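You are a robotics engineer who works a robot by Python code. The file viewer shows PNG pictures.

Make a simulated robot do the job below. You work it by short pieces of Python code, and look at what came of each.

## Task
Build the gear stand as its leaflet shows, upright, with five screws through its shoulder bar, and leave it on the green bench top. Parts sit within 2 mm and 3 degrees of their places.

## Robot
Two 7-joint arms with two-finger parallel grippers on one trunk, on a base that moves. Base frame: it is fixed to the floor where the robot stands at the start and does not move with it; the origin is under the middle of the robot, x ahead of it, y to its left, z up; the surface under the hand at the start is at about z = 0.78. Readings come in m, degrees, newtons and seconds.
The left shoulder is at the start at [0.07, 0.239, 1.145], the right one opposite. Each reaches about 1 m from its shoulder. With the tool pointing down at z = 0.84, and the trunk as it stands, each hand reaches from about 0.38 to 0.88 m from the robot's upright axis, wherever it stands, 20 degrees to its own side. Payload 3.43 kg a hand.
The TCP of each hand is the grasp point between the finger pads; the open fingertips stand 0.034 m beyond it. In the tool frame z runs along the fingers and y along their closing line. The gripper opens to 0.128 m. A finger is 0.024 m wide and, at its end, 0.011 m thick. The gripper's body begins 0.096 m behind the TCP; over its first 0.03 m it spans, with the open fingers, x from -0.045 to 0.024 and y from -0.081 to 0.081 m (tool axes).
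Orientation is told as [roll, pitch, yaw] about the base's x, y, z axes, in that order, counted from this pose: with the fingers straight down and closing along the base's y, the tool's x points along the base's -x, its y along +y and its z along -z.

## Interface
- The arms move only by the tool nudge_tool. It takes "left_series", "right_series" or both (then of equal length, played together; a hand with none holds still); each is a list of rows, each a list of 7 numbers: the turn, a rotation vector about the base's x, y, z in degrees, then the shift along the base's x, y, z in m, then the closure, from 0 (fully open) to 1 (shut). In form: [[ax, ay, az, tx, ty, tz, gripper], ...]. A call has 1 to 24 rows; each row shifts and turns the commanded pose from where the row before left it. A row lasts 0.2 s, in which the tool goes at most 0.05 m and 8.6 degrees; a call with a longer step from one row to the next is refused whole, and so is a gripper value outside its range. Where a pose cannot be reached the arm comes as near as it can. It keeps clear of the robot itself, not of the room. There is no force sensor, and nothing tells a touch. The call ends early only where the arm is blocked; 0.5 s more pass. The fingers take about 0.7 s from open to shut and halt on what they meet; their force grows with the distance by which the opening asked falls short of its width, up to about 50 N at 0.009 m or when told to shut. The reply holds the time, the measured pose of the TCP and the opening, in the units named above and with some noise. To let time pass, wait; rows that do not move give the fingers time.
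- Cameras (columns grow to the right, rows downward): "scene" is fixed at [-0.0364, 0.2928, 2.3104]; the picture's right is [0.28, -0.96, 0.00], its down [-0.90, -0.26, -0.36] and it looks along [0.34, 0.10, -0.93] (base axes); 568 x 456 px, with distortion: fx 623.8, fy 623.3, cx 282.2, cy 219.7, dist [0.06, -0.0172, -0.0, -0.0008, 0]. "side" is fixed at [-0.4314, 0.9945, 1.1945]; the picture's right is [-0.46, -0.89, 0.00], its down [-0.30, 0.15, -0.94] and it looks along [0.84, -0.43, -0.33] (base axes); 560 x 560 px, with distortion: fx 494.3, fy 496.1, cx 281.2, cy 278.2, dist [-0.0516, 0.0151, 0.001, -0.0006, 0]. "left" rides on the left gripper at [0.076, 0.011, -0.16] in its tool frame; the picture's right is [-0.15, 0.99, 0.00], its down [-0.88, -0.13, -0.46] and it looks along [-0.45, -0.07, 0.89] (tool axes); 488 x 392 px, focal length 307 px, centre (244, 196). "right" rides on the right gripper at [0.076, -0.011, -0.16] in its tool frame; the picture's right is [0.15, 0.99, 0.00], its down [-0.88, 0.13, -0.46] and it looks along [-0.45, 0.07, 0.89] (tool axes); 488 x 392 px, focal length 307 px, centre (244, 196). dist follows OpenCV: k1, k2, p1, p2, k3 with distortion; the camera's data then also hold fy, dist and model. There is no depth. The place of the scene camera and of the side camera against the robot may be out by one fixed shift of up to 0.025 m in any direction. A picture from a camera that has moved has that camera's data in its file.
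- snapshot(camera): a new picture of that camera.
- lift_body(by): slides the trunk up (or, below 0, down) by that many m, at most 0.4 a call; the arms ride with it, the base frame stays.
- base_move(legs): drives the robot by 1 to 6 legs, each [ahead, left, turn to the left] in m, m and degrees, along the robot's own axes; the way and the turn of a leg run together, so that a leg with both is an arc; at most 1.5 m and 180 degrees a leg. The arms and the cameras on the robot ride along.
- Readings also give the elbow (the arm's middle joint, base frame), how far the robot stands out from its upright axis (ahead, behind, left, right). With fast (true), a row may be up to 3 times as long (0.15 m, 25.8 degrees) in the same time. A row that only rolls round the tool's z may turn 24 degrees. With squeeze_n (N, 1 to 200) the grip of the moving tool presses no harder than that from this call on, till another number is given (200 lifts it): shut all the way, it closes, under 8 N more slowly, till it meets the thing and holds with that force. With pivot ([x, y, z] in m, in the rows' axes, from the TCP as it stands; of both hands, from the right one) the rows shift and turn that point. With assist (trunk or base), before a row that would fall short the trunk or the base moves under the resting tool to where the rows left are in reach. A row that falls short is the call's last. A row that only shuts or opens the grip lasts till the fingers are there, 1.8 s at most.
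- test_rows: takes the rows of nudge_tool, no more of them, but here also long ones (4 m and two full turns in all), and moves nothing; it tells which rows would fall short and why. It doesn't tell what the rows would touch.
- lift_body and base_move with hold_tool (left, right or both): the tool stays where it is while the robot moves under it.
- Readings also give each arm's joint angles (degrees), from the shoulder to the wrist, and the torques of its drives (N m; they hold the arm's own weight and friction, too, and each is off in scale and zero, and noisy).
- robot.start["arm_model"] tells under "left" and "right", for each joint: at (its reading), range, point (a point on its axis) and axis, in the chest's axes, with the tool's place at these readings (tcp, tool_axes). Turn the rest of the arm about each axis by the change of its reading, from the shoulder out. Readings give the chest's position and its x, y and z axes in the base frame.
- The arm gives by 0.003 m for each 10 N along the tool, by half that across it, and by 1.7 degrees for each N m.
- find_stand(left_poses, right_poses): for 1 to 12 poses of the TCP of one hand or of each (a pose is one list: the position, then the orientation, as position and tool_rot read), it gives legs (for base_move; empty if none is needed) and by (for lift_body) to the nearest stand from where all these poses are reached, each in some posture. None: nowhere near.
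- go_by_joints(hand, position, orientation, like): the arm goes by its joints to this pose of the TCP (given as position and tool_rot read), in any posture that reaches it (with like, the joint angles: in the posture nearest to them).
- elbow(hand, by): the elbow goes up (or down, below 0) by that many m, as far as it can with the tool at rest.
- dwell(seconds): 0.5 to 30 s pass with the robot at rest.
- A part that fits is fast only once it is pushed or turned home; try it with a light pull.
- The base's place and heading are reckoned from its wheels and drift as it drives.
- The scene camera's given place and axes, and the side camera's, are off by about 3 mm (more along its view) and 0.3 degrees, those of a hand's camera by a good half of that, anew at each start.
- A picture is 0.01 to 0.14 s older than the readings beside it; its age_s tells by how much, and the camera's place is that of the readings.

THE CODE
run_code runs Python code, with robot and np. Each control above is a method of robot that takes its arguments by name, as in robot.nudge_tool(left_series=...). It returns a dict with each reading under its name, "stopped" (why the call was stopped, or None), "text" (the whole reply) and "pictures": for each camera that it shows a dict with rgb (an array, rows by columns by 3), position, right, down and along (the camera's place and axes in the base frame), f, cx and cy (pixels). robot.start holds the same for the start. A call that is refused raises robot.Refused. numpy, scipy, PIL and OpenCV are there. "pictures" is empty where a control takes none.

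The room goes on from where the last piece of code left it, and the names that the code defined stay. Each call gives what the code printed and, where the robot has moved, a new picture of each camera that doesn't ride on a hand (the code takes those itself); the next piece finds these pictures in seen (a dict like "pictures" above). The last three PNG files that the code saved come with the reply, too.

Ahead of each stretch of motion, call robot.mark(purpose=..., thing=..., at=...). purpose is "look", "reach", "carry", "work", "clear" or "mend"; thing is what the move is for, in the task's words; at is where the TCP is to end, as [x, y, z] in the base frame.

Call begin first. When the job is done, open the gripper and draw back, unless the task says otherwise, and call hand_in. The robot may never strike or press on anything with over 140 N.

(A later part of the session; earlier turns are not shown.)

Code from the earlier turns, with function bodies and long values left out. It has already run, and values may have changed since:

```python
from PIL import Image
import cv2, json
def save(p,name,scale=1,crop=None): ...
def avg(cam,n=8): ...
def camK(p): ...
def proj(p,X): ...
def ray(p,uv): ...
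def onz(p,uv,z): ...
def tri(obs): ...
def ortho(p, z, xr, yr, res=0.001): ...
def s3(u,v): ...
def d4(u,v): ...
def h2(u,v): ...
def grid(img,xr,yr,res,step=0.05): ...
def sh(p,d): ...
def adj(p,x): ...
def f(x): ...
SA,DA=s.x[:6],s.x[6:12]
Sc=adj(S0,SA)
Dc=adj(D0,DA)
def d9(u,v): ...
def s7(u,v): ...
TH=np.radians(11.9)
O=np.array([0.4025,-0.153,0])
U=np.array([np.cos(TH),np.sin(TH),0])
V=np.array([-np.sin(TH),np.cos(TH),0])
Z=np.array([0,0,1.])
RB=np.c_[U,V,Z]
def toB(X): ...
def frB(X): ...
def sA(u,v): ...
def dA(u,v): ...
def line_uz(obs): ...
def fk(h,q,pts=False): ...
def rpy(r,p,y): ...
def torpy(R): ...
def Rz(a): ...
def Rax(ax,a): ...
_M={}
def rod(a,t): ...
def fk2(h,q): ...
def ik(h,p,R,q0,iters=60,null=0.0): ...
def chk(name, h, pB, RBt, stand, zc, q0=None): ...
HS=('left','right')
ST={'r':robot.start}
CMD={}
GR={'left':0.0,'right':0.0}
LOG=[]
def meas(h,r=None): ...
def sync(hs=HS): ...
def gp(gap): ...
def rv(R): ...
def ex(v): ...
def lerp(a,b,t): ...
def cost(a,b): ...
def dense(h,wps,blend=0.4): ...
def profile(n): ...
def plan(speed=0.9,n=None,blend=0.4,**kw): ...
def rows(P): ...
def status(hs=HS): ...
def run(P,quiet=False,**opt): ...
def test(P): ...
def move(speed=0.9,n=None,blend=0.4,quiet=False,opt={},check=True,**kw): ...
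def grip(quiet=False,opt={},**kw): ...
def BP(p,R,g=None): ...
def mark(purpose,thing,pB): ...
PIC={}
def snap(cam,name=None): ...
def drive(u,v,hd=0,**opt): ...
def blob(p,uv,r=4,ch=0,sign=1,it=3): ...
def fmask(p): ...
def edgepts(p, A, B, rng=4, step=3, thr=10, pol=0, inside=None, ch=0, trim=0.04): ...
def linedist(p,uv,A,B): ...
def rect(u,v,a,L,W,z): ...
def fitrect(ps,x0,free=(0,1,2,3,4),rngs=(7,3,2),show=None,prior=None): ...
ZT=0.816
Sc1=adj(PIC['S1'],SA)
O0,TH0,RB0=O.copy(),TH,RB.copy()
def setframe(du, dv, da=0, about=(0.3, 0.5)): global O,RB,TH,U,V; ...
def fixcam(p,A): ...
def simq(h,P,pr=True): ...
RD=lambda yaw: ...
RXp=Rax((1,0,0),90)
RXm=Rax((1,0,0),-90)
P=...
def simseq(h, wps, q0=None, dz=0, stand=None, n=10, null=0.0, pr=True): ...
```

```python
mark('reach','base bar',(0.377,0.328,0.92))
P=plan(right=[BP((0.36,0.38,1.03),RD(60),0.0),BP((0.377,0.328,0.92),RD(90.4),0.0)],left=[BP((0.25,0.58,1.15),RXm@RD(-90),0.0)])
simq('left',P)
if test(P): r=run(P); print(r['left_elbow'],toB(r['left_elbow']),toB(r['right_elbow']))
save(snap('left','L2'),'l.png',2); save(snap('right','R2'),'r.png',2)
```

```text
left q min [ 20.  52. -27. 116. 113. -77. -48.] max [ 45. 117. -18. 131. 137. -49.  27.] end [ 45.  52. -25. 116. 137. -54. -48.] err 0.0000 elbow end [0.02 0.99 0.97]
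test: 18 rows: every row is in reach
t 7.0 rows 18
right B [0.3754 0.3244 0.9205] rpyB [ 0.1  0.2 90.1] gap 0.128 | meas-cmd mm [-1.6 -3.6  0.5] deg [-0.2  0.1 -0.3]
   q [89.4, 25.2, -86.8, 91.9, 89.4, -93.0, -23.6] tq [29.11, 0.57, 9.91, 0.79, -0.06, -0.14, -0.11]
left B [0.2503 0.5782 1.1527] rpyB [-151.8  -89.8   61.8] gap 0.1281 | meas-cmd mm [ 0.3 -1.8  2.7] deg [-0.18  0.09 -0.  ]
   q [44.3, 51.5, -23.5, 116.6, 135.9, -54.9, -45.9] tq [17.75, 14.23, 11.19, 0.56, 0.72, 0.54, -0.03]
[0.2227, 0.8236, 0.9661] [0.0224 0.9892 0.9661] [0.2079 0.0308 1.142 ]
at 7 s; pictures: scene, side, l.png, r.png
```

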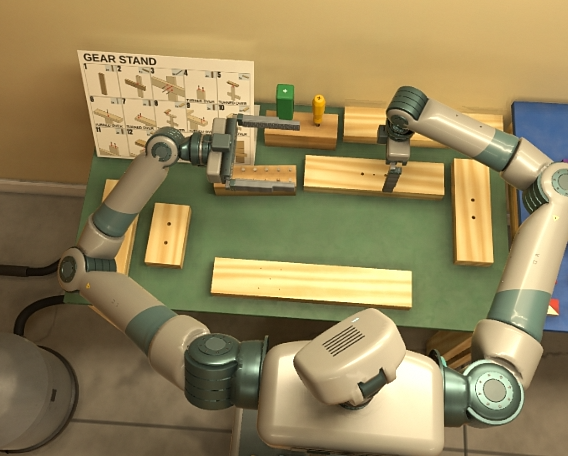

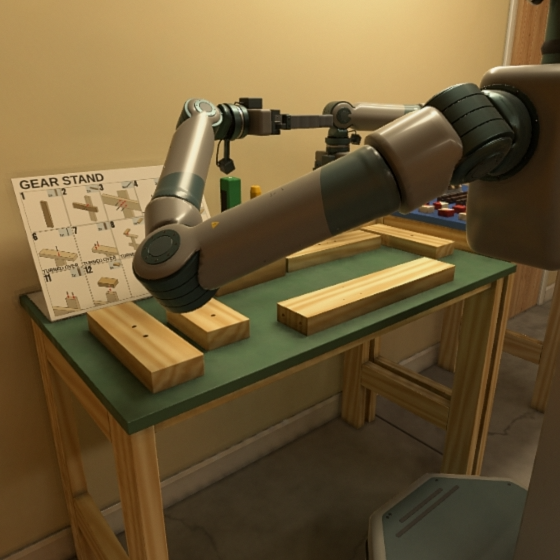

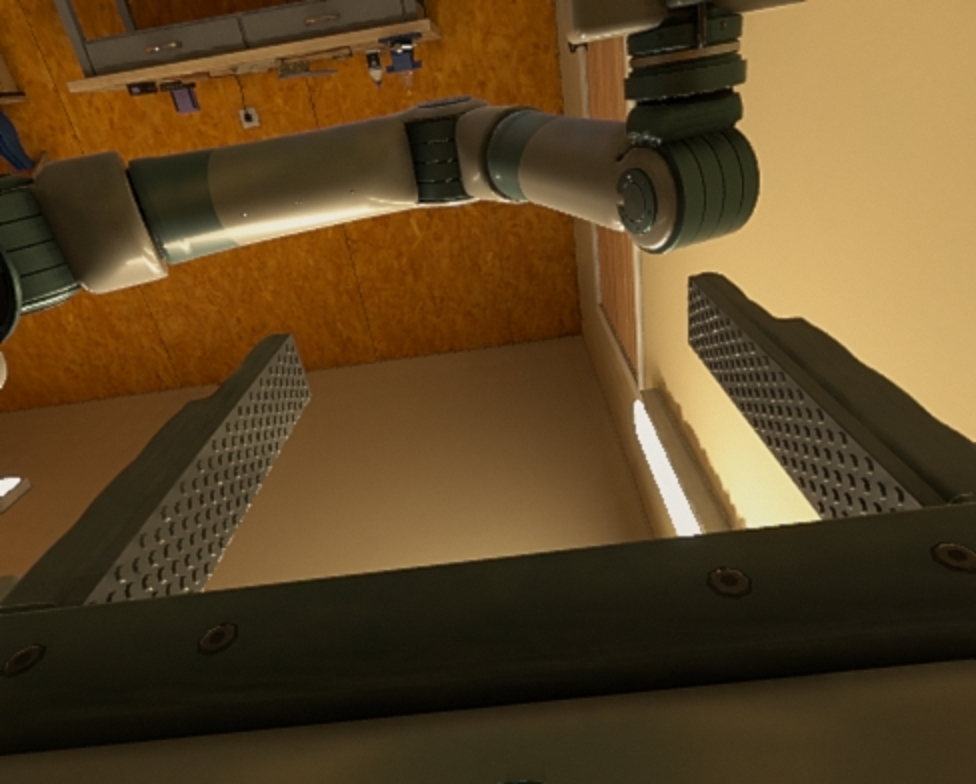

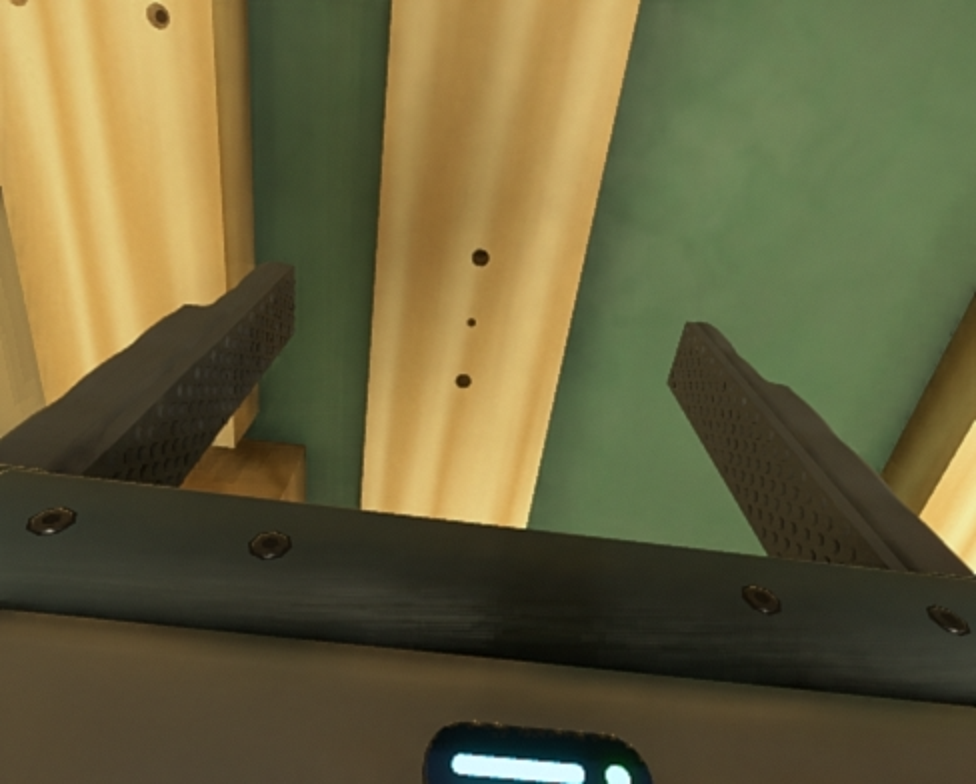

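```python
def overlay(p,segs=(),pts=(),crop=None,scale=4,name=None,gain=1.0,col=(255,0,255)):
    im=p['rgb']
    if crop is None: crop=(0,0,im.shape[1],im.shape[0])
    crop=[int(c) for c in crop]
    im=np.array(Image.fromarray(im).crop(crop).resize(((crop[2]-crop[0])*scale,(crop[3]-crop[1])*scale),Image.BICUBIC))
    if gain!=1: im=(255*(im/255.)**(1/gain)).astype(np.uint8)
    T=lambda uv:np.round(((np.array(uv)-crop[:2]+.5)*scale-.5)*16).astype(int)
    for A,B in segs:
        a,b=T(proj(p,[A,B])); cv2.line(im,tuple(map(int,a)),tuple(map(int,b)),col,1,cv2.LINE_AA,4)
    for X in pts:
        a=T(proj(p,X)[0] if len(X)==3 else X); cv2.circle(im,tuple(map(int,a)),24,(0,255,255),-1,cv2.LINE_AA,4)
    if name: Image.fromarray(im).save(name)
    return im
def fsegs(p):
    t,R=p['tcp'];g=p['gap']/2;S=[]
    for s_ in(1,-1):
        c=np.array([[.012,s_*g,-.06],[.012,s_*g,.034],[-.012,s_*g,.034],[-.012,s_*g,-.06]])@R.T+t
        S+=list(zip(c[:-1],c[1:])); S.append((c[1],np.array([.012,s_*(g+.011),.034])@R.T+t))
    return S
overlay(PIC['L2'],fsegs(PIC['L2']),crop=(90,120,410,280),name='l.png',gain=1.5)
overlay(PIC['R2'],fsegs(PIC['R2']),crop=(90,120,410,280),name='r.png',gain=1.5)
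p=PIC['R2']; print(toB(onz(p,[blob(p,h2(*q),r_) for q,r_ in[((480,258),6),((471,322),3),((463,381),5)]],ZT)))
for n in('L0','L1','L2','R0','R1','R2'):
    p=PIC[n];t,R=p['tcp'];K,d,Rc,c=camK(p);print(n,(c-t)@R,(Rc@R).ravel())
```

```text
[[0.3807 0.3178 0.816 ]
 [0.3805 0.3479 0.816 ]
 [0.3804 0.3779 0.816 ]]
L0 [ 0.0764  0.0112 -0.1597] [-0.1486  0.9889 -0.0004 -0.879  -0.1322 -0.4582 -0.4531 -0.0677  0.8889]
L1 [ 0.0747  0.0119 -0.1592] [-0.1454  0.9894 -0.0011 -0.88   -0.1298 -0.4568 -0.4521 -0.0654  0.8896]
L2 [ 0.0773  0.0119 -0.1608] [-0.1474  0.9891 -0.0002 -0.8808 -0.1314 -0.4549 -0.45   -0.0669  0.8905]
R0 [ 0.075  -0.0115 -0.1589] [ 0.1469  0.9891 -0.0012 -0.8808  0.1303 -0.4552 -0.4501  0.068   0.8904]
R1 [ 0.0751 -0.01   -0.1583] [ 0.148   0.989   0.0031 -0.8804  0.1331 -0.4552 -0.4506  0.0647  0.8904]
R2 [ 0.0752 -0.0123 -0.1599] [ 0.1454  0.9894 -0.0014 -0.881   0.1288 -0.4552 -0.4501  0.0674  0.8904]
at 7 s; pictures: l.png, r.png
```

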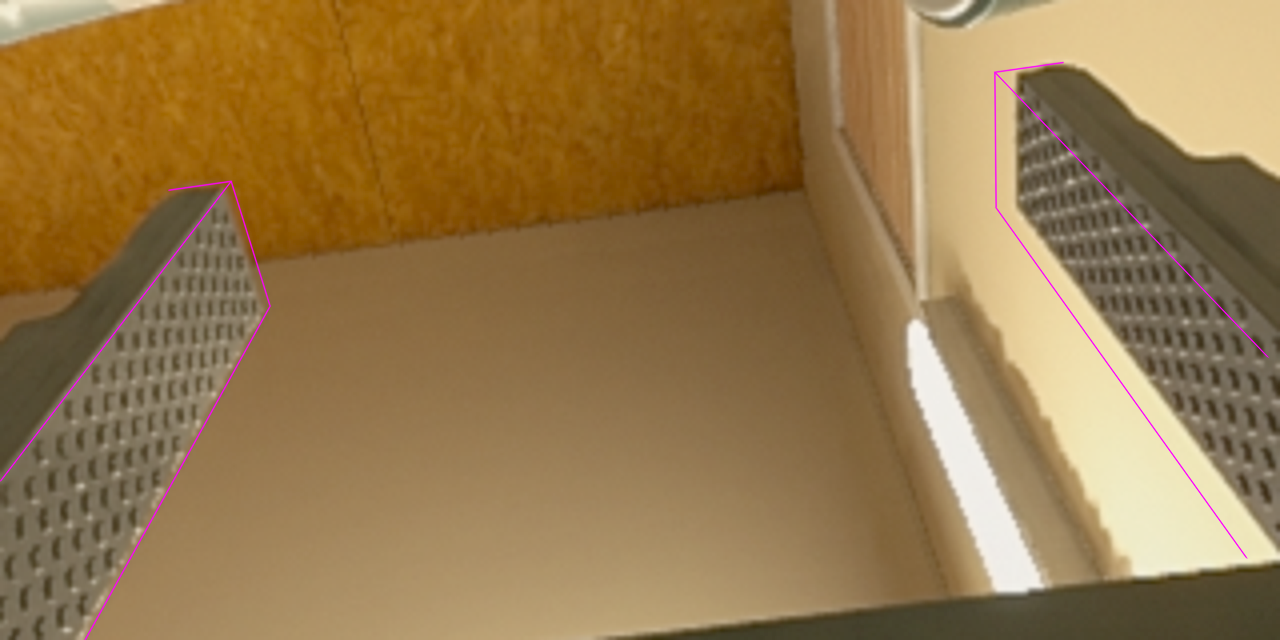

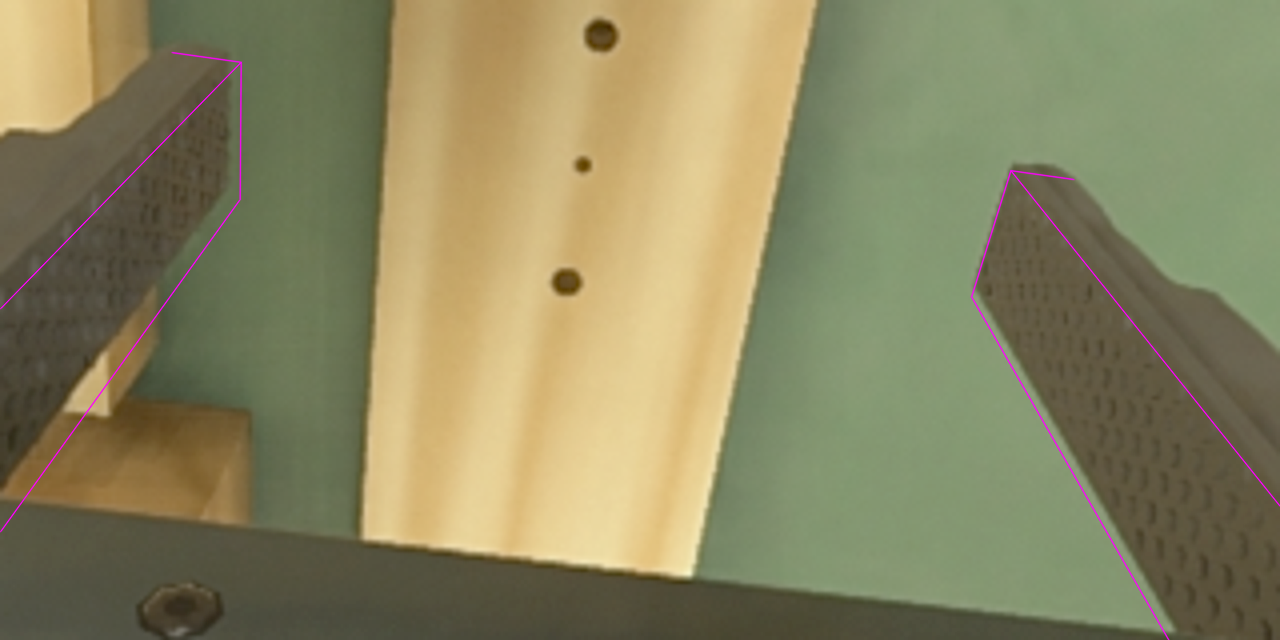

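```python
def hnom(h):
    s_=1 if h=='left' else -1; az=np.radians(8.47)*s_; el=np.radians(27.1)
    al=np.array([-np.sin(el)*np.cos(az),-np.sin(el)*np.sin(az),np.cos(el)]); ri=np.array([-np.sin(az),np.cos(az),0]); dn=np.cross(al,ri)
    return np.array([0.0758,0.0113*s_,-0.1596]),np.array([ri,dn,al])
HN={h:hnom(h) for h in HS}; print(HN)
def tcp_of(p):
    K,d,Rc,c=camK(p); t,Rn=HN[p['cam']]; R=Rc.T@Rn; return c-R@t,R
def snap(cam,name=None):
    p=robot.snapshot(camera=cam)['pictures'][cam]; p['cam']=cam
    if cam in HS: p['rd']=meas(cam); p['tcp']=tcp_of(p); p['gap']=ST['r'][cam+'_finger_gap']; p['q']=ST['r'][cam+'_joint angles']
    if name: PIC[name]=p
    return p
for n in('L0','L1','L2','R0','R1','R2'): p=PIC[n];p['rd']=p['tcp'];p['tcp']=tcp_of(p);p.pop('mask',None)
def act(h): return snap(h)['tcp']
def sync(hs=HS):
    for h in hs: CMD[h]=act(h)
def status(hs=HS):
    r=ST['r']
    for h in hs:
        p,R=act(h); pm,Rm=meas(h)
        print(h,'B',toB(p),'rpyB',np.round(torpy(RB.T@R),1),'gap',r[h+'_finger_gap'],'| act-cmd mm',np.round((p-CMD[h][0])@RB*1000,1),'deg',np.round(np.degrees(rv(R@CMD[h][1].T))@RB,2),'rd-act',np.round((pm-p)@RB*1000,1))
        print('   q',r[h+'_joint angles'],'tq',r[h+'_joint torques'],'elb',toB(r[h+'_elbow']).round(2))
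sync(); status()
mark('reach','base bar',(0.3795,0.328,0.823))
move(right=[BP((0.3795,0.328,0.823),RD(90.2),0.1)],speed=0.6)
snap('right','R3'); status(['left'])
grip(right=1.0); status(['left'])
save(snap('right','R4'),'r.png',2)
```

```text
{'left': (array([ 0.0758,  0.0113, -0.1596]), array([[-0.1473,  0.9891,  0.    ],
       [-0.8805, -0.1311, -0.4555],
       [-0.4506, -0.0671,  0.8902]])), 'right': (array([ 0.0758, -0.0113, -0.1596]), array([[ 0.1473,  0.9891,  0.    ],
       [-0.8805,  0.1311, -0.4555],
       [-0.4506,  0.0671,  0.8902]]))}
left B [0.2509 0.5793 1.1511] rpyB [-147.9  -89.8   57.9] gap 0.1281 | act-cmd mm [0. 0. 0.] deg [0. 0. 0.] rd-act [-0.6 -1.1  1.6]
   q [44.3, 51.5, -23.5, 116.6, 135.9, -54.9, -45.9] tq [17.75, 14.23, 11.19, 0.56, 0.72, 0.54, -0.03] elb [0.02 0.99 0.97]
right B [0.3763 0.325  0.9207] rpyB [ 0.2  0.2 90. ] gap 0.128 | act-cmd mm [0. 0. 0.] deg [0. 0. 0.] rd-act [-0.9 -0.5 -0.2]
   q [89.4, 25.2, -86.8, 91.9, 89.4, -93.0, -23.6] tq [29.11, 0.57, 9.91, 0.79, -0.06, -0.14, -0.11] elb [0.21 0.03 1.14]
test: 5 rows: every row is in reach
t 8.8 rows 5
right B [0.3792 0.3273 0.8219] rpyB [-0.  -0.1 90.6] gap 0.1154 | act-cmd mm [-0.3 -0.7 -1.1] deg [ 0.13 -0.01  0.38] rd-act [-0.6  1.3  1.2]
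   q [82.0, 24.4, -90.6, 89.9, 82.5, -85.8, -24.9] tq [28.57, -0.99, 10.36, 0.32, -0.15, 0.0, -0.17] elb [0.2  0.03 1.09]
left B [0.2509 0.5794 1.151 ] rpyB [-143.4  -89.8   53.4] gap 0.1281 | act-cmd mm [ 0.   0.1 -0.1] deg [0.01 0.01 0.  ] rd-act [-0.6 -1.1  1.6]
   q [44.3, 51.5, -23.5, 116.6, 135.9, -54.9, -45.9] tq [18.17, 13.32, 10.9, 0.24, 0.77, 0.45, -0.05] elb [0.02 0.99 0.97]
t 9.8 rows 1
right B [0.3788 0.3291 0.8219] rpyB [-0.1 -0.2 90.5] gap 0.0886 | act-cmd mm [-0.7  1.1 -1.1] deg [ 0.19 -0.05  0.28] rd-act [ 0.  -0.6  1.2]
   q [82.0, 24.4, -90.6, 89.9, 82.5, -85.7, -24.9] tq [28.76, -0.62, 9.99, 0.04, -0.32, -0.12, -0.15] elb [0.2  0.03 1.09]
left B [0.2509 0.5794 1.151 ] rpyB [-143.7  -89.8   53.7] gap 0.1281 | act-cmd mm [ 0.   0.1 -0.1] deg [-0.    0.02 -0.  ] rd-act [-0.7 -1.   1.6]
   q [44.3, 51.5, -23.5, 116.6, 135.9, -54.9, -45.9] tq [18.14, 13.88, 11.24, 0.42, 0.79, 0.48, -0.07] elb [0.02 0.99 0.97]
at 10 s; pictures: scene, side, r.png
```

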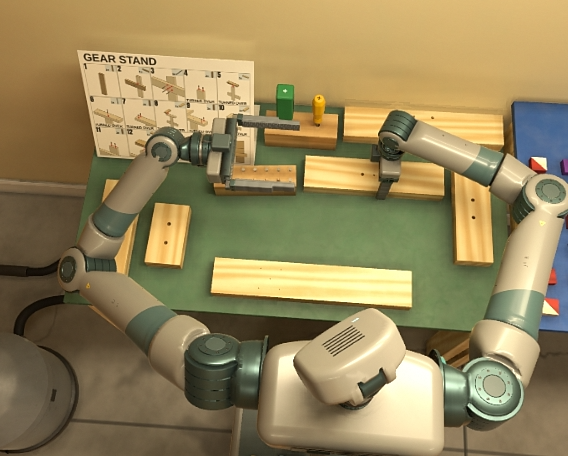

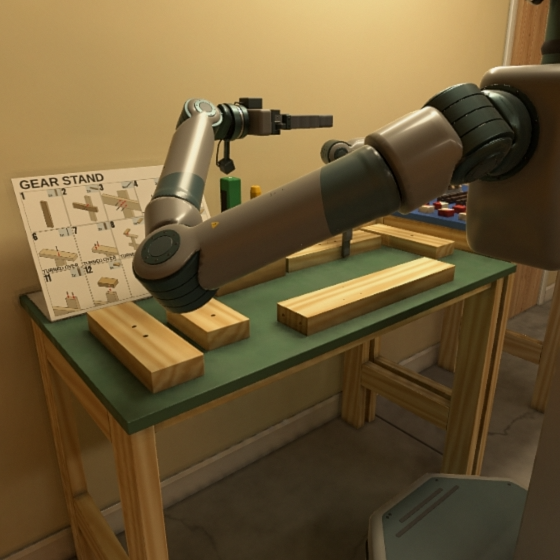

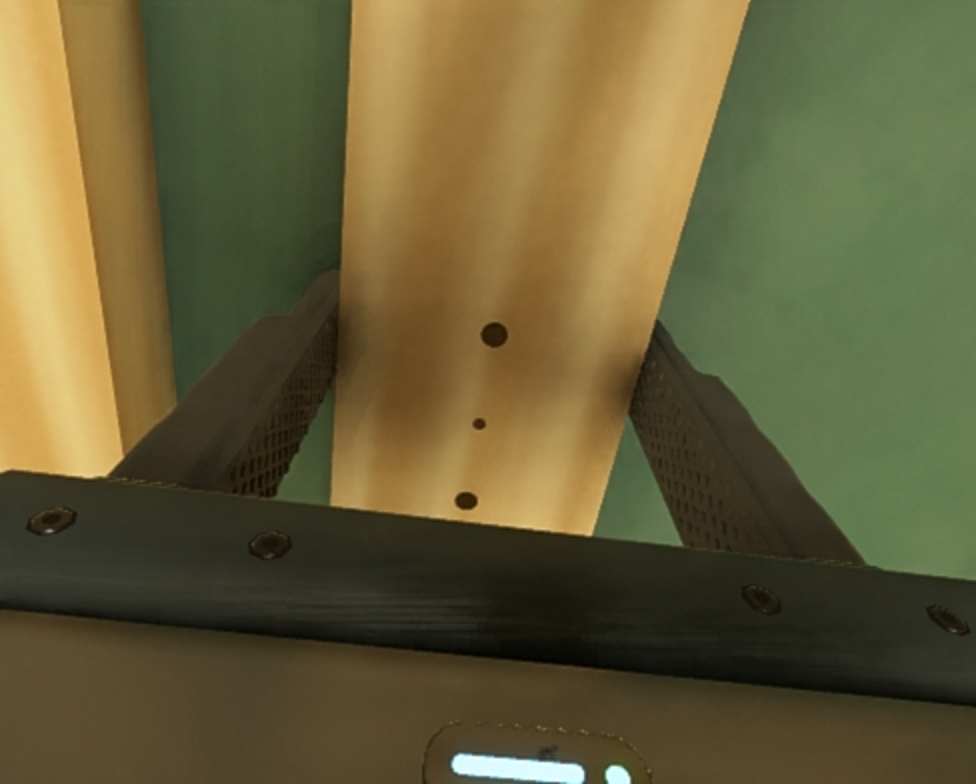

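```python
for n in('R3','R4'):
    p=PIC[n]; uv=np.array([blob(p,h2(*q),r_) for q,r_ in[((494,335),9),((479,424),4),((466,501),7)]]); print(n,uv.ravel())
    print(toB(p['tcp'][0]),toB(p['rd'][0]),toB(p['position']),np.degrees(rv(p['tcp'][1]@(RB@RD(90)).T))@RB,np.degrees(rv(p['rd'][1]@(RB@RD(90)).T))@RB)
    print(toB(onz(p,uv,ZT)))
for t in LOG: print(t[:900]); print('--')
```

```text
R3 [243.957  166.5935 236.6786 211.1932 230.2883 249.7846]
[0.3792 0.3273 0.8219] [0.3786 0.3287 0.8231] [0.3912 0.2513 0.9813] [ 0.1316 -0.0148  0.5789] [ 0.1006 -0.0994  0.6999]
[[0.381  0.3164 0.816 ]
 [0.3808 0.3465 0.816 ]
 [0.3806 0.3765 0.816 ]]
R4 [246.7251 166.9732 239.188  211.5258 232.6633 250.0211]
[0.3788 0.3291 0.8219] [0.3789 0.3285 0.8231] [0.3906 0.2528 0.9813] [ 0.1886 -0.0536  0.4773] [ 0.1012 -0.1994  0.6998]
[[0.379  0.3182 0.816 ]
 [0.3789 0.3483 0.816 ]
 [0.3788 0.3783 0.816 ]]
clock: 7.0
left_position: [0.5304, 0.4684, 1.1527]
left_tool_rot: [-151.8, -89.8, 73.7]
left_finger_gap: 0.1281
left_joint angles: [44.3, 51.5, -23.5, 116.6, 135.9, -54.9, -45.9]
left_joint torques: [17.75, 14.23, 11.19, 0.56, 0.72, 0.54, -0.03]
left_elbow: [0.2227, 0.8236, 0.9661]
right_position: [0.7051, 0.2459, 0.9205]
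right_tool_rot: [0.1, 0.2, 102.0]
right_finger_gap: 0.128
right_joint angles: [89.4, 25.2, -86.8, 91.9, 89.4, -93.0, -23.6]
right_joint torques: [29.11, 0.57, 9.91, 0.79, -0.06, -0.14, -0.11]
right_elbow: [0.6018, -0.0759, 1.142]
left joints allow a turn about the tool's z of: [150.0, -240.0]
right joints allow a turn about the tool's z of: [190.0, -140.0]
trunk travel left (down, up): [-0.625, 0.315]
robot x, y, heading: [0.0613, 0.2094, 12.0]
stands out: [0.72, 0.299, 0.656, 0.462]
chest position: [0.0647, 0.2113, 1.1446]
chest axes: [[0.979, 0.2036, -0.0041], [-0.203
--
clock: 8.8
left_position: [0.5304, 0.4685, 1.1526]
left_tool_rot: [-147.8, -89.8, 69.7]
left_finger_gap: 0.1281
left_joint angles: [44.3, 51.5, -23.5, 116.6, 135.9, -54.9, -45.9]
left_joint torques: [18.17, 13.32, 10.9, 0.24, 0.77, 0.45, -0.05]
left_elbow: [0.2227, 0.8236, 0.9661]
right_position: [0.7074, 0.2507, 0.8231]
right_tool_rot: [-0.1, -0.1, 102.6]
right_finger_gap: 0.1154
right_joint angles: [82.0, 24.4, -90.6, 89.9, 82.5, -85.8, -24.9]
right_joint torques: [28.57, -0.99, 10.36, 0.32, -0.15, 0.0, -0.17]
right_elbow: [0.5967, -0.0736, 1.0908]
right joints allow a turn about the tool's z of: [200.0, -140.0]
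trunk travel left (down, up): [-0.625, 0.315]
robot x, y, heading: [0.0613, 0.2094, 12.1]
stands out: [0.716, 0.299, 0.656, 0.455]
chest position: [0.0648, 0.2113, 1.1445]
chest axes: [[0.979, 0.2037, -0.0042], [-0.2037, 0.979, -0.001], [0.0039, 0.0018, 1.0]]
--
clock: 9.8
left_position: [0.5303, 0.4686, 1.1526]
left_tool_rot: [-148.4, -89.8, 70.3]
left_finger_gap: 0.1281
left_joint angles: [44.3, 51.5, -23.5, 116.6, 135.9, -54.9, -45.9]
left_joint torques: [18.14, 13.88, 11.24, 0.42, 0.79, 0.48, -0.07]
left_elbow: [0.2227, 0.8236, 0.9661]
right_position: [0.7077, 0.2506, 0.8231]
right_tool_rot: [-0.2, -0.1, 102.6]
right_finger_gap: 0.0886
right_joint angles: [82.0, 24.4, -90.6, 89.9, 82.5, -85.7, -24.9]
right_joint torques: [28.76, -0.62, 9.99, 0.04, -0.32, -0.12, -0.15]
right_elbow: [0.5967, -0.0736, 1.0908]
right joints allow a turn about the tool's z of: [200.0, -140.0]
trunk travel left (down, up): [-0.625, 0.315]
robot x, y, heading: [0.0613, 0.2094, 12.1]
stands out: [0.707, 0.299, 0.656, 0.455]
chest position: [0.0648, 0.2114, 1.1445]
chest axes: [[0.979, 0.2037, -0.0041], [-0.2037, 0.979, -0.001], [0.0038, 0.0018, 1.0]]
--
at 10 s; pictures: none, as the robot has not moved
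```

```python
def pavg(a,b,t=.5): return (a[0]+(b[0]-a[0])*t, ex(rv(b[1]@a[1].T)*t)@a[1])
HE={h:np.zeros(6) for h in HS}   # correction of the hand camera in the tool frame
def setcam(p):
    t,R=p['tcp']; c,Rn=HN[p['cam']]; x=HE[p['cam']]
    p['position']=t+R@(c+x[:3]); A=(R@ex(x[3:])@Rn.T).T; p['right'],p['down'],p['along']=A; p.pop('mask',None); return p
def snap(cam,name=None):
    p=robot.snapshot(camera=cam)['pictures'][cam]; p['cam']=cam
    if cam in HS:
        p['rd']=meas(cam); p['pp']=tcp_of(p); p['tcp']=pavg(p['rd'],p['pp']); p['gap']=ST['r'][cam+'_finger_gap']; p['q']=ST['r'][cam+'_joint angles']; p['cmd']=CMD[cam]; setcam(p)
    else: p=fixcam(p,SA if cam=='scene' else DA)
    if name: PIC[name]=p
    return p
for n in('L0','L1','L2','R0','R1','R2','R3','R4'):
    p=PIC[n];p['pp']=p['tcp'];p['tcp']=pavg(p['rd'],p['pp']);setcam(p)
I3=np.eye(3)
def wood(u,v,a,L,z=0.797): return (np.array([u,v,z]),Rz(a),np.array([L/2,.0445,.019]))
ENV={'bench':(np.array([.3,.55,.728]),I3,np.array([.3,.55,.05])),'wall':(np.array([.7,.5,1.]),I3,np.array([.1,2,1.])),
'blue':(np.array([.3,-.55,.78]),I3,np.array([.3,.52,.09])),
'rack':(np.array([.335,.657,.815]),Rz(4),np.array([.03,.105,.038])),'holder':(np.array([.497,.545,.813]),I3,np.array([.032,.095,.036])),
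'green':(np.array([.495,.588,.928]),I3,np.array([.024,.022,.08])),'yellow':(np.array([.498,.503,.913]),I3,np.array([.015,.015,.065])),
'leaflet':(np.array([.47,.875,.914]),Rax((0,1,0),29),np.array([.003,.21,.152])),
'post':wood(.082,.4925,90,.48),'base':wood(.379,.348,90,.36),'shoulder':wood(.533,.221,90,.42),'footR':wood(.3005,.0963,0,.28),'footL':wood(.177,.997,0,.28),'cap':wood(.1815,.862,-1,.16)}
HELD={'left':{},'right':{}}
def poseB(T): return toB(T[0]),RB.T@T[1]
def attach(h,names):
    t,R=poseB(act(h))
    for n in names: c,Rb,hs=ENV.pop(n); HELD[h][n]=(R.T@(c-t),R.T@Rb,hs)
def heldB(h,T=None):
    t,R=T or poseB(act(h)); return {n:(t+R@c,R@Rb,hs) for n,(c,Rb,hs) in HELD[h].items()}
def detach(h): ENV.update(heldB(h)); HELD[h]={}
def bpts(b,d=0.015):
    c,R,hs=b; ax=[np.linspace(-x,x,max(2,int(2*x/d)+1)) for x in hs]; G=np.stack(np.meshgrid(*ax),-1).reshape(-1,3)
    return G[(np.abs(np.abs(G)-hs)<1e-9).any(1)]@R.T+c
def sdf(b,X):
    c,R,hs=b; q=np.abs((X-c)@R)-hs; return np.linalg.norm(np.maximum(q,0),axis=1)+np.minimum(q.max(1),0)
def handboxes(h,t,R,gap):
    g=gap/2; B={'body':((-.0105,0,-.12),(.0345,max(.07,g+.017),.024)),'cam':((.08,.011*(1 if h=='left' else -1),-.178),(.024,.02,.024))}
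    for s_ in(1,-1): B['tip%d'%s_]=((0,s_*(g+.0055),.014),(.012,.0055,.02)); B['fin%d'%s_]=((0,s_*(g+.0085),-.051),(.012,.0085,.045))
    return {n:(t+R@np.array(c),R,np.array(hs)) for n,(c,hs) in B.items()}
def armsph(PP,t,R):
    S=[]
    for n,a,b,r_ in(('upper',PP[1],PP[3],.068),('fore',PP[3],PP[5],.055),('wrist',PP[5],t-R[:,2]*.17,.048)):
        S.append((n,a+(b-a)*np.linspace(0,1,12)[:,None],r_))
    S.append(('elbow',PP[3][None],.075)); S.append(('wrist',PP[5][None],.065)); return S
def clearance(P,thr=0.03,skip=(),gaps={}):
    n=len(next(iter(P.values()))); sims={}
    for h in HS:
        if h in P: sims[h]=simq(h,P)
        else: sims[h]=simq(h,{h:[CMD[h]+(GR[h],)]},False)*n
    r=ST['r']; cB=toB(r['chest position']); A=RB.T@np.array(r['chest axes']).T
    E=dict(ENV); E['chest']=(cB+A@[0.01,0,-.08],A,np.array([.12,.16,.16])); E['head']=(cB+A@[0.04,0,.3],A,np.array([.12,.12,.13]))
    best={}
    def rec(k,d,i):
        if d<thr and d<best.get(k,(9,))[0]: best[k]=(round(float(d),3),i)
    for i in range(1,n):
        G={}
        for h in HS:
            p,R,g=P[h][i] if h in P else CMD[h]+(GR[h],); t,R=poseB((p,R)); gap=max((1-g)*.128,r[h+'_finger_gap'] if (g>0.5 and GR[h]>0.5) else 0)
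            B=handboxes(h,t,R,gap); B.update(heldB(h,(t,R))); S=armsph(sims[h][i][2],t,R)
            G[h]=(B,[(k,bpts(b),0) for k,b in B.items()]+S)
        for h in P:
            o='left' if h=='right' else 'right'
            for k,X,r_ in G[h][1]:
                for e,b in list(E.items())+[(o[0]+'.'+kk,bb) for kk,bb in G[o][0].items()]:
                    if e in skip or (e=='chest' and k=='upper'): continue
                    rec((h[0]+'.'+k,e),sdf(b,X).min()-r_,i)
                for kk,Y,r2 in G[o][1]:
                    if r2>0: rec((h[0]+'.'+k,o[0]+'.'+kk),np.sqrt(((X[:,None]-Y[None])**2).sum(-1).min())-r_-r2,i)
                if k in HELD[h]:
                    for kk,Y,r2 in G[h][1]:
                        if r2>0 or kk in('cam','body'): rec((h[0]+'.'+k,'own '+kk),sdf(G[h][0][k],Y).min()-r2,i)
    print('near (of %d):'%(n-1),sorted(best.items(),key=lambda x:x[1])[:14])
attach('right',['base'])
Rx=lambda a:Rax((1,0,0),a)
P=plan(right=[BP((0.379,0.328,0.91),RD(90.2)),BP((0.30,0.33,1.06),Rx(55)@RD(90)),BP((0.25,0.40,1.11),Rx(90)@RD(90))],speed=0.8)
clearance(P); test(P)
```

```text
right q min [ 55.  24. -91.  89.  83. -90. -43.] max [ 88.  48. -48. 120. 124. -36. -24.] end [ 55.  44. -48. 120. 124. -36. -43.] err 0.0001 elbow end [ 0.09 -0.1   0.97]
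near (of 17): [(('r.base', 'bench'), (0.017, 1)), (('r.base', 'rack'), (0.024, 1)), (('r.base', 'footR'), (0.026, 1)), (('r.tip1', 'bench'), (0.028, 1)), (('r.tip-1', 'bench'), (0.028, 1)), (('r.elbow', 'blue'), (0.029, 17))]
test: 17 rows: every row is in reach
at 10 s; pictures: scene, side
```

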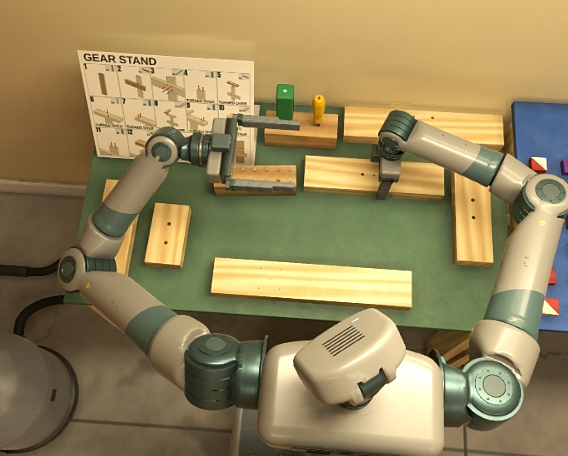

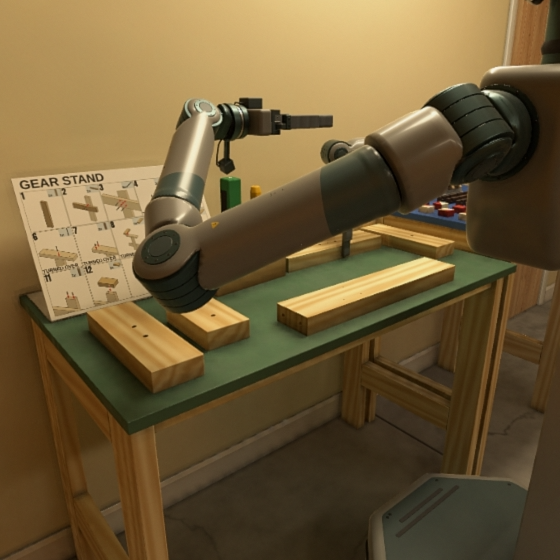

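```python
X,e=tri([(Sc,(513,101)),(Dc,(355,203))]); print('blue back-left',(X-O0)@RB0,e)
X,e=tri([(Sc,(550,305)),(Dc,(510+3,225-1))]); print((X-O0)@RB0,e)
mark('carry','base bar, to turn it over',(0.25,0.40,1.16))
P=plan(right=[BP((0.379,0.328,0.91),RD(90.2)),BP((0.30,0.33,1.09),Rx(55)@RD(90)),BP((0.25,0.40,1.16),Rx(90)@RD(90))],left=[BP((0.251,0.56,1.20),RXm@RD(-90))],speed=0.8)
clearance(P)
if test(P): run(P)
save(snap('left','L5'),'l.png',2); save(snap('right','R5'),'r.png',2)
```

```text
blue back-left [ 0.6    -0.0081  0.8524] [0.0002, 0.0002]
[ 0.0491 -0.0537  0.8713] [0.0007, 0.0007]
left q min [ 44.  50. -26. 116. 134. -56. -47.] max [ 52.  51. -23. 116. 136. -53. -39.] end [ 52.  50. -26. 116. 134. -53. -39.] err 0.0001 elbow end [0.05 0.98 0.99]
right q min [ 61.  24. -91.  89.  83. -90. -36.] max [ 88.  47. -47. 121. 123. -36. -24.] end [ 61.  43. -47. 121. 123. -36. -36.] err 0.0001 elbow end [ 0.1 -0.1  1. ]
near (of 17): [(('r.base', 'bench'), (0.017, 1)), (('r.base', 'rack'), (0.024, 1)), (('r.base', 'footR'), (0.026, 1)), (('r.tip1', 'bench'), (0.029, 1)), (('r.tip-1', 'bench'), (0.029, 1))]
test: 17 rows: every row is in reach
t 14.4 rows 17
right B [0.2501 0.4016 1.1596] rpyB [-142.8  -89.8 -127.6] gap 0.0886 | act-cmd mm [ 0.1  1.6 -0.4] deg [ 0.12 -0.09 -0.42] rd-act [-0.4 -0.7  0.5]
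   q [60.5, 43.9, -47.0, 121.7, 122.4, -35.4, -35.1] tq [25.11, 2.79, 11.96, 2.09, 0.85, 2.29, -0.07] elb [ 0.1  -0.1   1.01]
left B [0.2504 0.5601 1.201 ] rpyB [-145.6  -89.8   55.5] gap 0.1281 | act-cmd mm [-0.6  0.1  1. ] deg [-0.16  0.11 -0.05] rd-act [ 0.3 -0.1 -0.5]
   q [52.5, 50.1, -26.2, 117.0, 133.9, -52.9, -38.4] tq [18.75, 11.83, 10.84, -0.15, 0.67, 0.56, -0.12] elb [0.05 0.98 0.99]
at 14 s; pictures: scene, side, l.png, r.png
```

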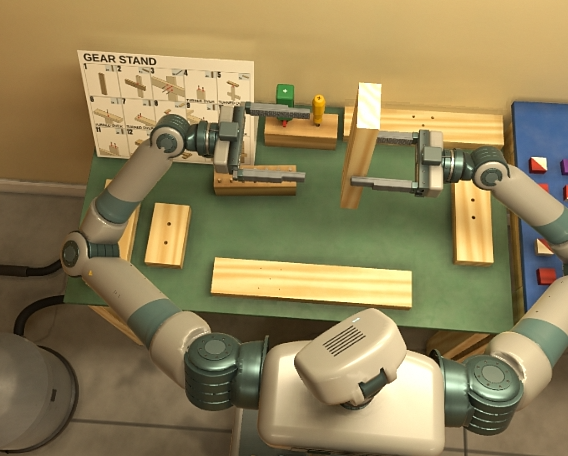

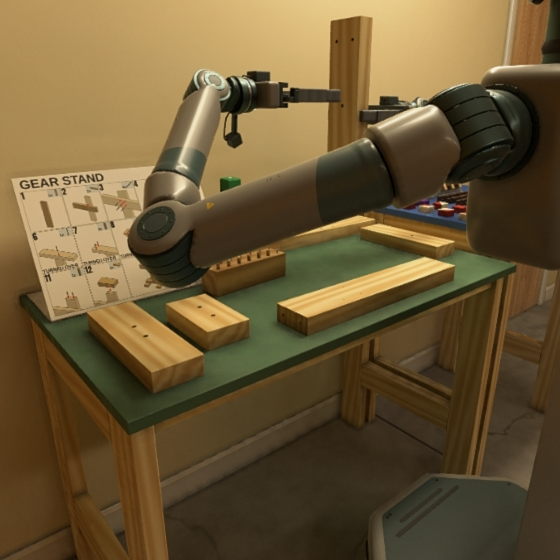

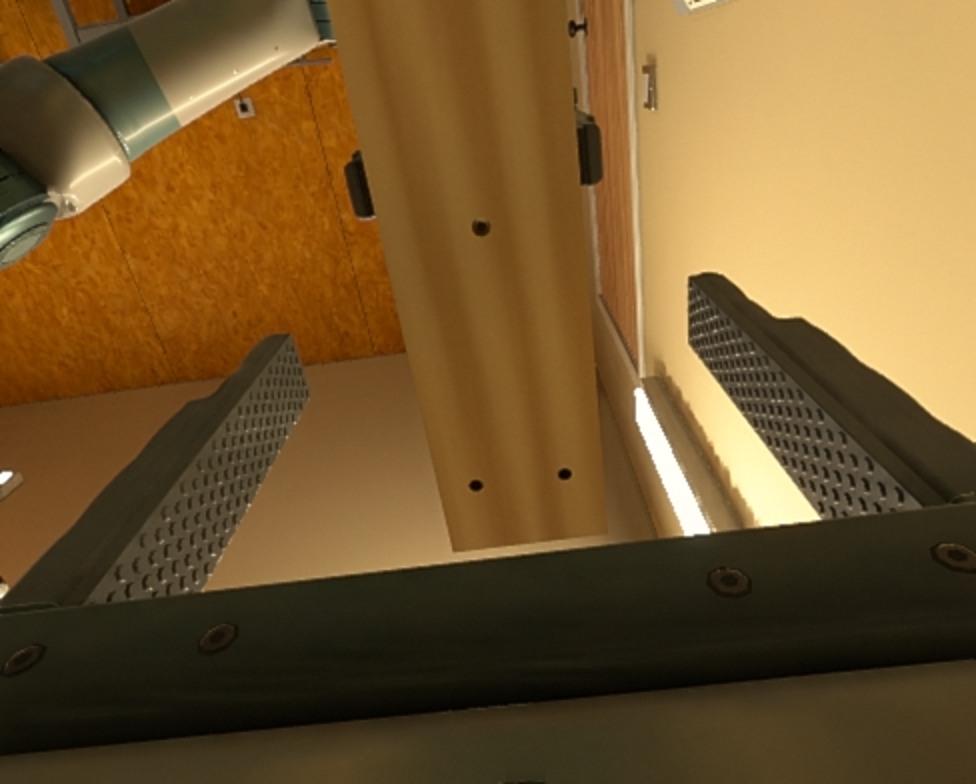

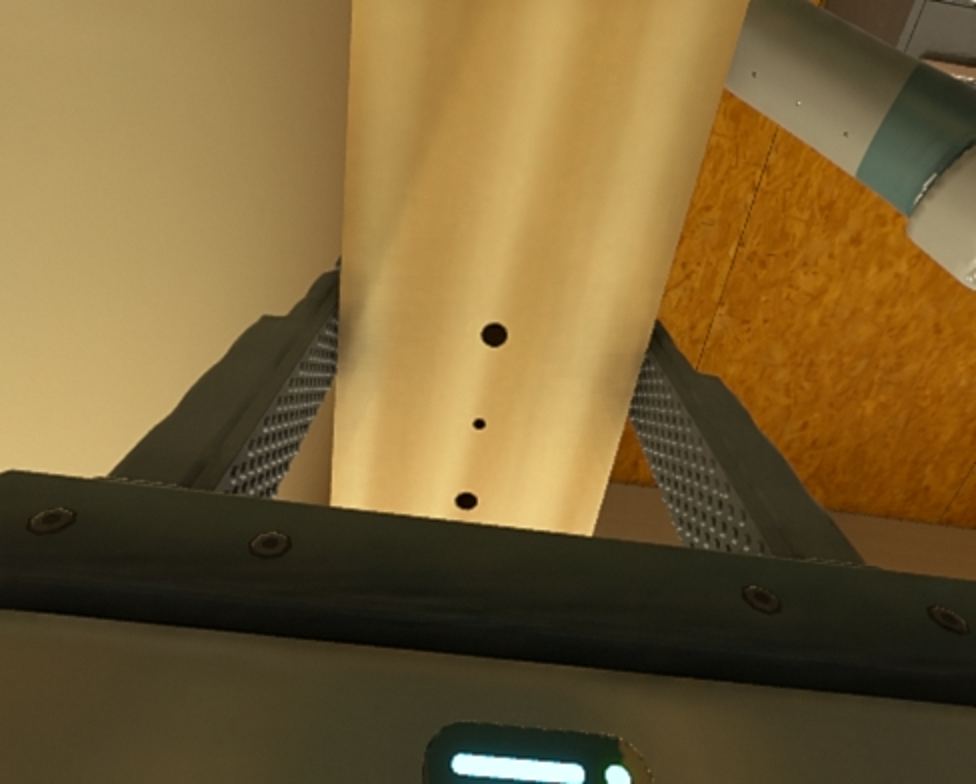

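```python
def onplane(p,uv,X0,n):
    c,v=ray(p,uv); t=((X0-c)@n)/(v@n); return c+v*t[:,None]
p=PIC['L5']; uv=[blob(p,h2(*q),r_) for q,r_ in[((481,228),6),((476,485),4),((565,474),4)]]
b=heldB('right')['base']; print(b[0])
print(toB(onplane(p,uv,frB(b[0]+[0,.019,0]),V)))
mark('reach','base bar, from the other hand',(0.25,0.452,1.2))
P=plan(left=[BP((0.2503,0.452,1.199),RXm@RD(-90),0.08)],speed=0.6); clearance(P)
if test(P): run(P)
snap('left','L6')
grip(left=1.0); status(['right'])
save(snap('left','L7'),'l.png',2)
```

```text
[0.2505 0.4271 1.1788]
[[0.2494 0.4461 1.1829]
 [0.2259 0.4461 1.3191]
 [0.2743 0.4461 1.3187]]
left q min [ 52.  41. -39. 116. 120. -53. -39.] max [ 60.  50. -26. 120. 134. -42. -28.] end [ 60.  41. -39. 120. 120. -42. -28.] err 0.0000 elbow end [0.11 0.93 1.  ]
near (of 6): [(('l.tip1', 'r.base'), (0.014, 6)), (('l.tip-1', 'r.base'), (0.014, 6)), (('l.tip1', 'r.tip-1'), (0.015, 6)), (('l.tip-1', 'r.tip1'), (0.015, 6)), (('l.fin1', 'r.base'), (0.019, 6)), (('l.fin-1', 'r.base'), (0.02, 6)), (('l.tip1', 'r.fin-1'), (0.028, 6)), (('l.tip-1', 'r.fin1'), (0.028, 6)), (('l.fin-1', 'r.tip1'), (0.028, 6)), (('l.fin1', 'r.tip-1'), (0.029, 6))]
test: 6 rows: every row is in reach
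t 16.8 rows 6
left B [0.2491 0.4491 1.2011] rpyB [-100.   -89.6    9.7] gap 0.1179 | act-cmd mm [-1.2 -2.9  2.1] deg [-0.07  0.42 -0.21] rd-act [-0.5  0.4  0.5]
   q [61.4, 41.2, -39.5, 120.9, 118.9, -41.4, -26.2] tq [20.95, 7.3, 11.74, -0.2, 0.54, 0.6, -0.08] elb [0.11 0.93 1.01]
t 17.9 rows 1
left B [0.2491 0.451  1.2005] rpyB [-128.5  -89.9   38.5] gap 0.0889 | act-cmd mm [-1.2 -1.   1.5] deg [-0.07  0.09 -0.  ] rd-act [ 0.6 -0.1  0.3]
   q [61.3, 41.3, -39.4, 121.0, 118.8, -41.4, -26.4] tq [21.39, 6.26, 10.6, 0.31, 0.67, 0.58, -0.02] elb [0.11 0.93 1.01]
right B [0.2498 0.4011 1.1593] rpyB [-143.1  -89.8 -127.1] gap 0.0886 | act-cmd mm [-0.2  1.1 -0.7] deg [ 0.18 -0.13 -0.26] rd-act [-0.5 -0.5  0.7]
   q [60.6, 43.9, -47.0, 121.6, 122.5, -35.5, -35.0] tq [24.0, 3.85, 11.47, 1.09, 0.65, 2.39, -0.14] elb [ 0.1  -0.09  1.  ]
at 18 s; pictures: scene, side, l.png
```

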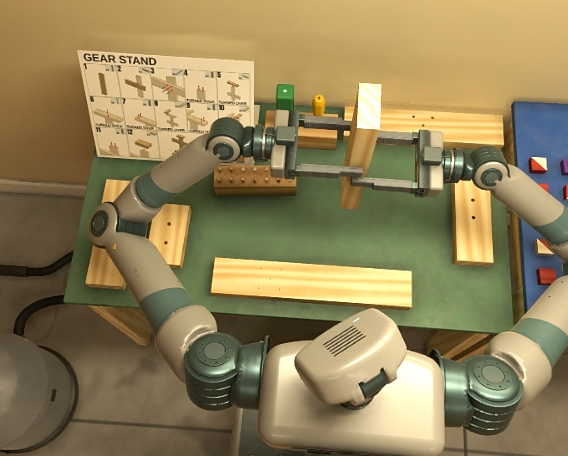

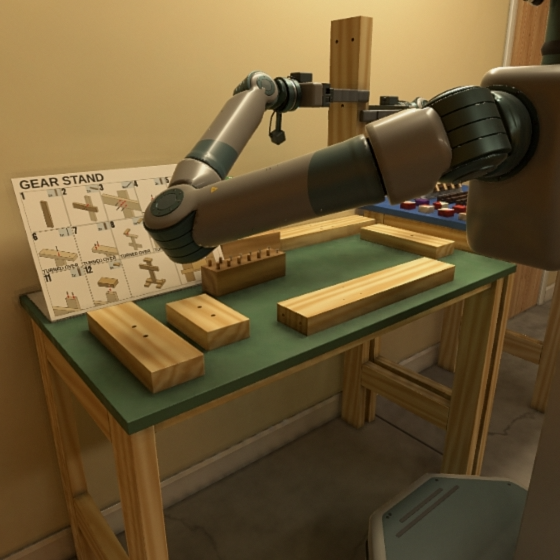

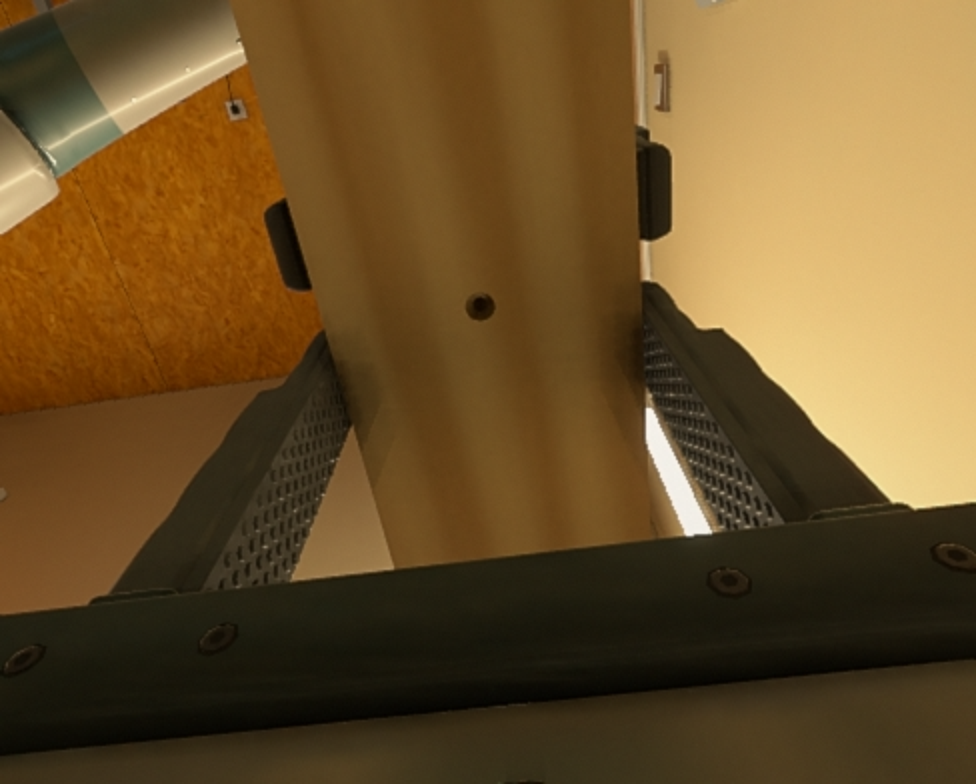

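```python
detach('right'); attach('left',['base']); print(HELD['left'])
mark('clear','base bar',(0.25,0.31,1.16))
grip(right=0.0,quiet=True)
def delay(P,h,k):
    for hh in P: P[hh]=([P[hh][0]]*k+P[hh]) if hh==h else (P[hh]+[P[hh][-1]]*k)
    return P
P=plan(right=[BP((0.25,0.31,1.16),Rx(90)@RD(90)),BP((0.28,0.13,1.06),Rx(40)@RD(50)),BP((0.2815,0.0965,0.92),RD(0.3))],
       left=[BP((0.30,0.42,1.10),Rx(-40)@RD(-90)),BP((0.36,0.325,0.93),RD(-90)),BP((0.36,0.325,0.845),RD(-90))],speed=0.9)
P=delay(P,'left',3)
clearance(P); test(P)
```

```text
{'base': (array([0.022 , 0.0011, 0.0243]), array([[-1.    , -0.0064,  0.0018],
       [ 0.0064, -1.    , -0.0023],
       [ 0.0019, -0.0023,  1.    ]]), array([0.18  , 0.0445, 0.019 ]))}
left q min [ 60.   2. -92.  75.  86. -90. -28.] max [ 91.  42. -39. 120. 120. -43. -13.] end [ 85.   2. -92.  75.  86. -86. -16.] err 0.0000 elbow end [0.24 0.64 1.1 ]
right q min [ 56.  43. -76. 109.  88. -98. -42.] max [ 81.  65. -38. 120. 134. -36.  56.] end [ 81.  56. -76. 113.  88. -98.  56.] err 0.0001 elbow end [ 0.07 -0.16  1.11]
near (of 23): [(('r.tip1', 'l.tip-1'), (0.018, 1)), (('r.tip-1', 'l.tip1'), (0.018, 1)), (('r.tip-1', 'l.base'), (0.018, 1)), (('l.tip1', 'r.tip-1'), (0.018, 1)), (('l.tip-1', 'r.tip1'), (0.018, 1)), (('l.base', 'r.tip-1'), (0.018, 1)), (('r.fin1', 'l.base'), (0.02, 18)), (('l.base', 'r.fin1'), (0.02, 18)), (('r.tip1', 'l.base'), (0.021, 19)), (('l.base', 'r.tip1'), (0.021, 19)), (('l.base', 'bench'), (0.023, 23)), (('l.base', 'rack'), (0.024, 23)), (('l.base', 'footR'), (0.026, 23))]
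test: 23 rows: every row is in reach
at 19 s; pictures: scene, side
```

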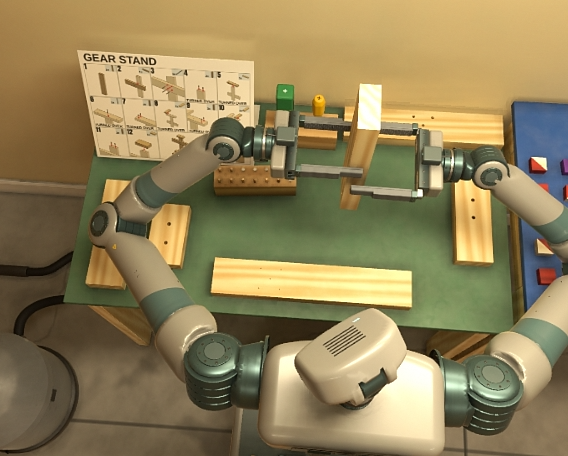

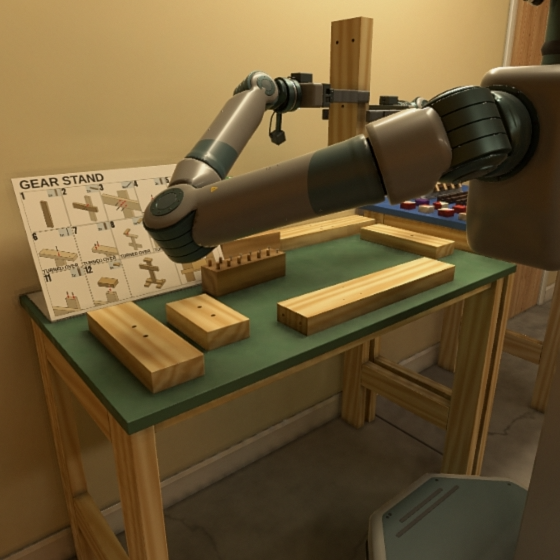

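```python
mark('carry','base bar, turned over, onto the bench',(0.36,0.325,0.821))
P=plan(right=[BP((0.25,0.31,1.16),Rx(90)@RD(90)),BP((0.26,0.12,1.06),Rx(40)@RD(50),0.05),BP((0.28,0.0965,0.92),RD(0.3),0.1)],
       left=[BP((0.30,0.42,1.10),Rx(-40)@RD(-90)),BP((0.36,0.325,0.93),RD(-90)),BP((0.36,0.325,0.836),RD(-90))],speed=0.9)
P=delay(P,'left',3)
if test(P): run(P)
save(snap('left','L8'),'l.png',2); save(snap('right','R8'),'r.png',2)
print(heldB('left'))
```

```text
test: 23 rows: every row is in reach
t 24.9 rows 23
right B [0.2801 0.0987 0.9211] rpyB [-0.2 -0.3  0.6] gap 0.1159 | act-cmd mm [0.1 2.2 1.1] deg [-0.22 -0.29  0.34] rd-act [-0.9 -0.4  1. ]
   q [79.8, 56.7, -73.5, 114.7, 87.6, -99.5, 56.1] tq [21.38, 1.41, 9.62, 0.89, 0.1, -0.1, -0.08] elb [ 0.06 -0.16  1.1 ]
left B [0.3589 0.3254 0.8374] rpyB [ -0.2  -0.2 -89.9] gap 0.0889 | act-cmd mm [-1.1  0.4  1.4] deg [-0.19  0.15  0.09] rd-act [-0.2 -0.7 -0.1]
   q [84.7, 2.0, -92.3, 76.3, 85.3, -86.0, -15.2] tq [32.4, 0.26, 15.66, -0.57, 0.19, -0.26, -0.13] elb [0.23 0.64 1.1 ]
{'base': (array([0.3599, 0.3474, 0.813 ]), array([[ 0.0079, -1.    , -0.005 ],
       [-1.    , -0.0079, -0.0015],
       [ 0.0015,  0.005 , -1.    ]]), array([0.18  , 0.0445, 0.019 ]))}
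at 25 s; pictures: scene, side, l.png, r.png
```

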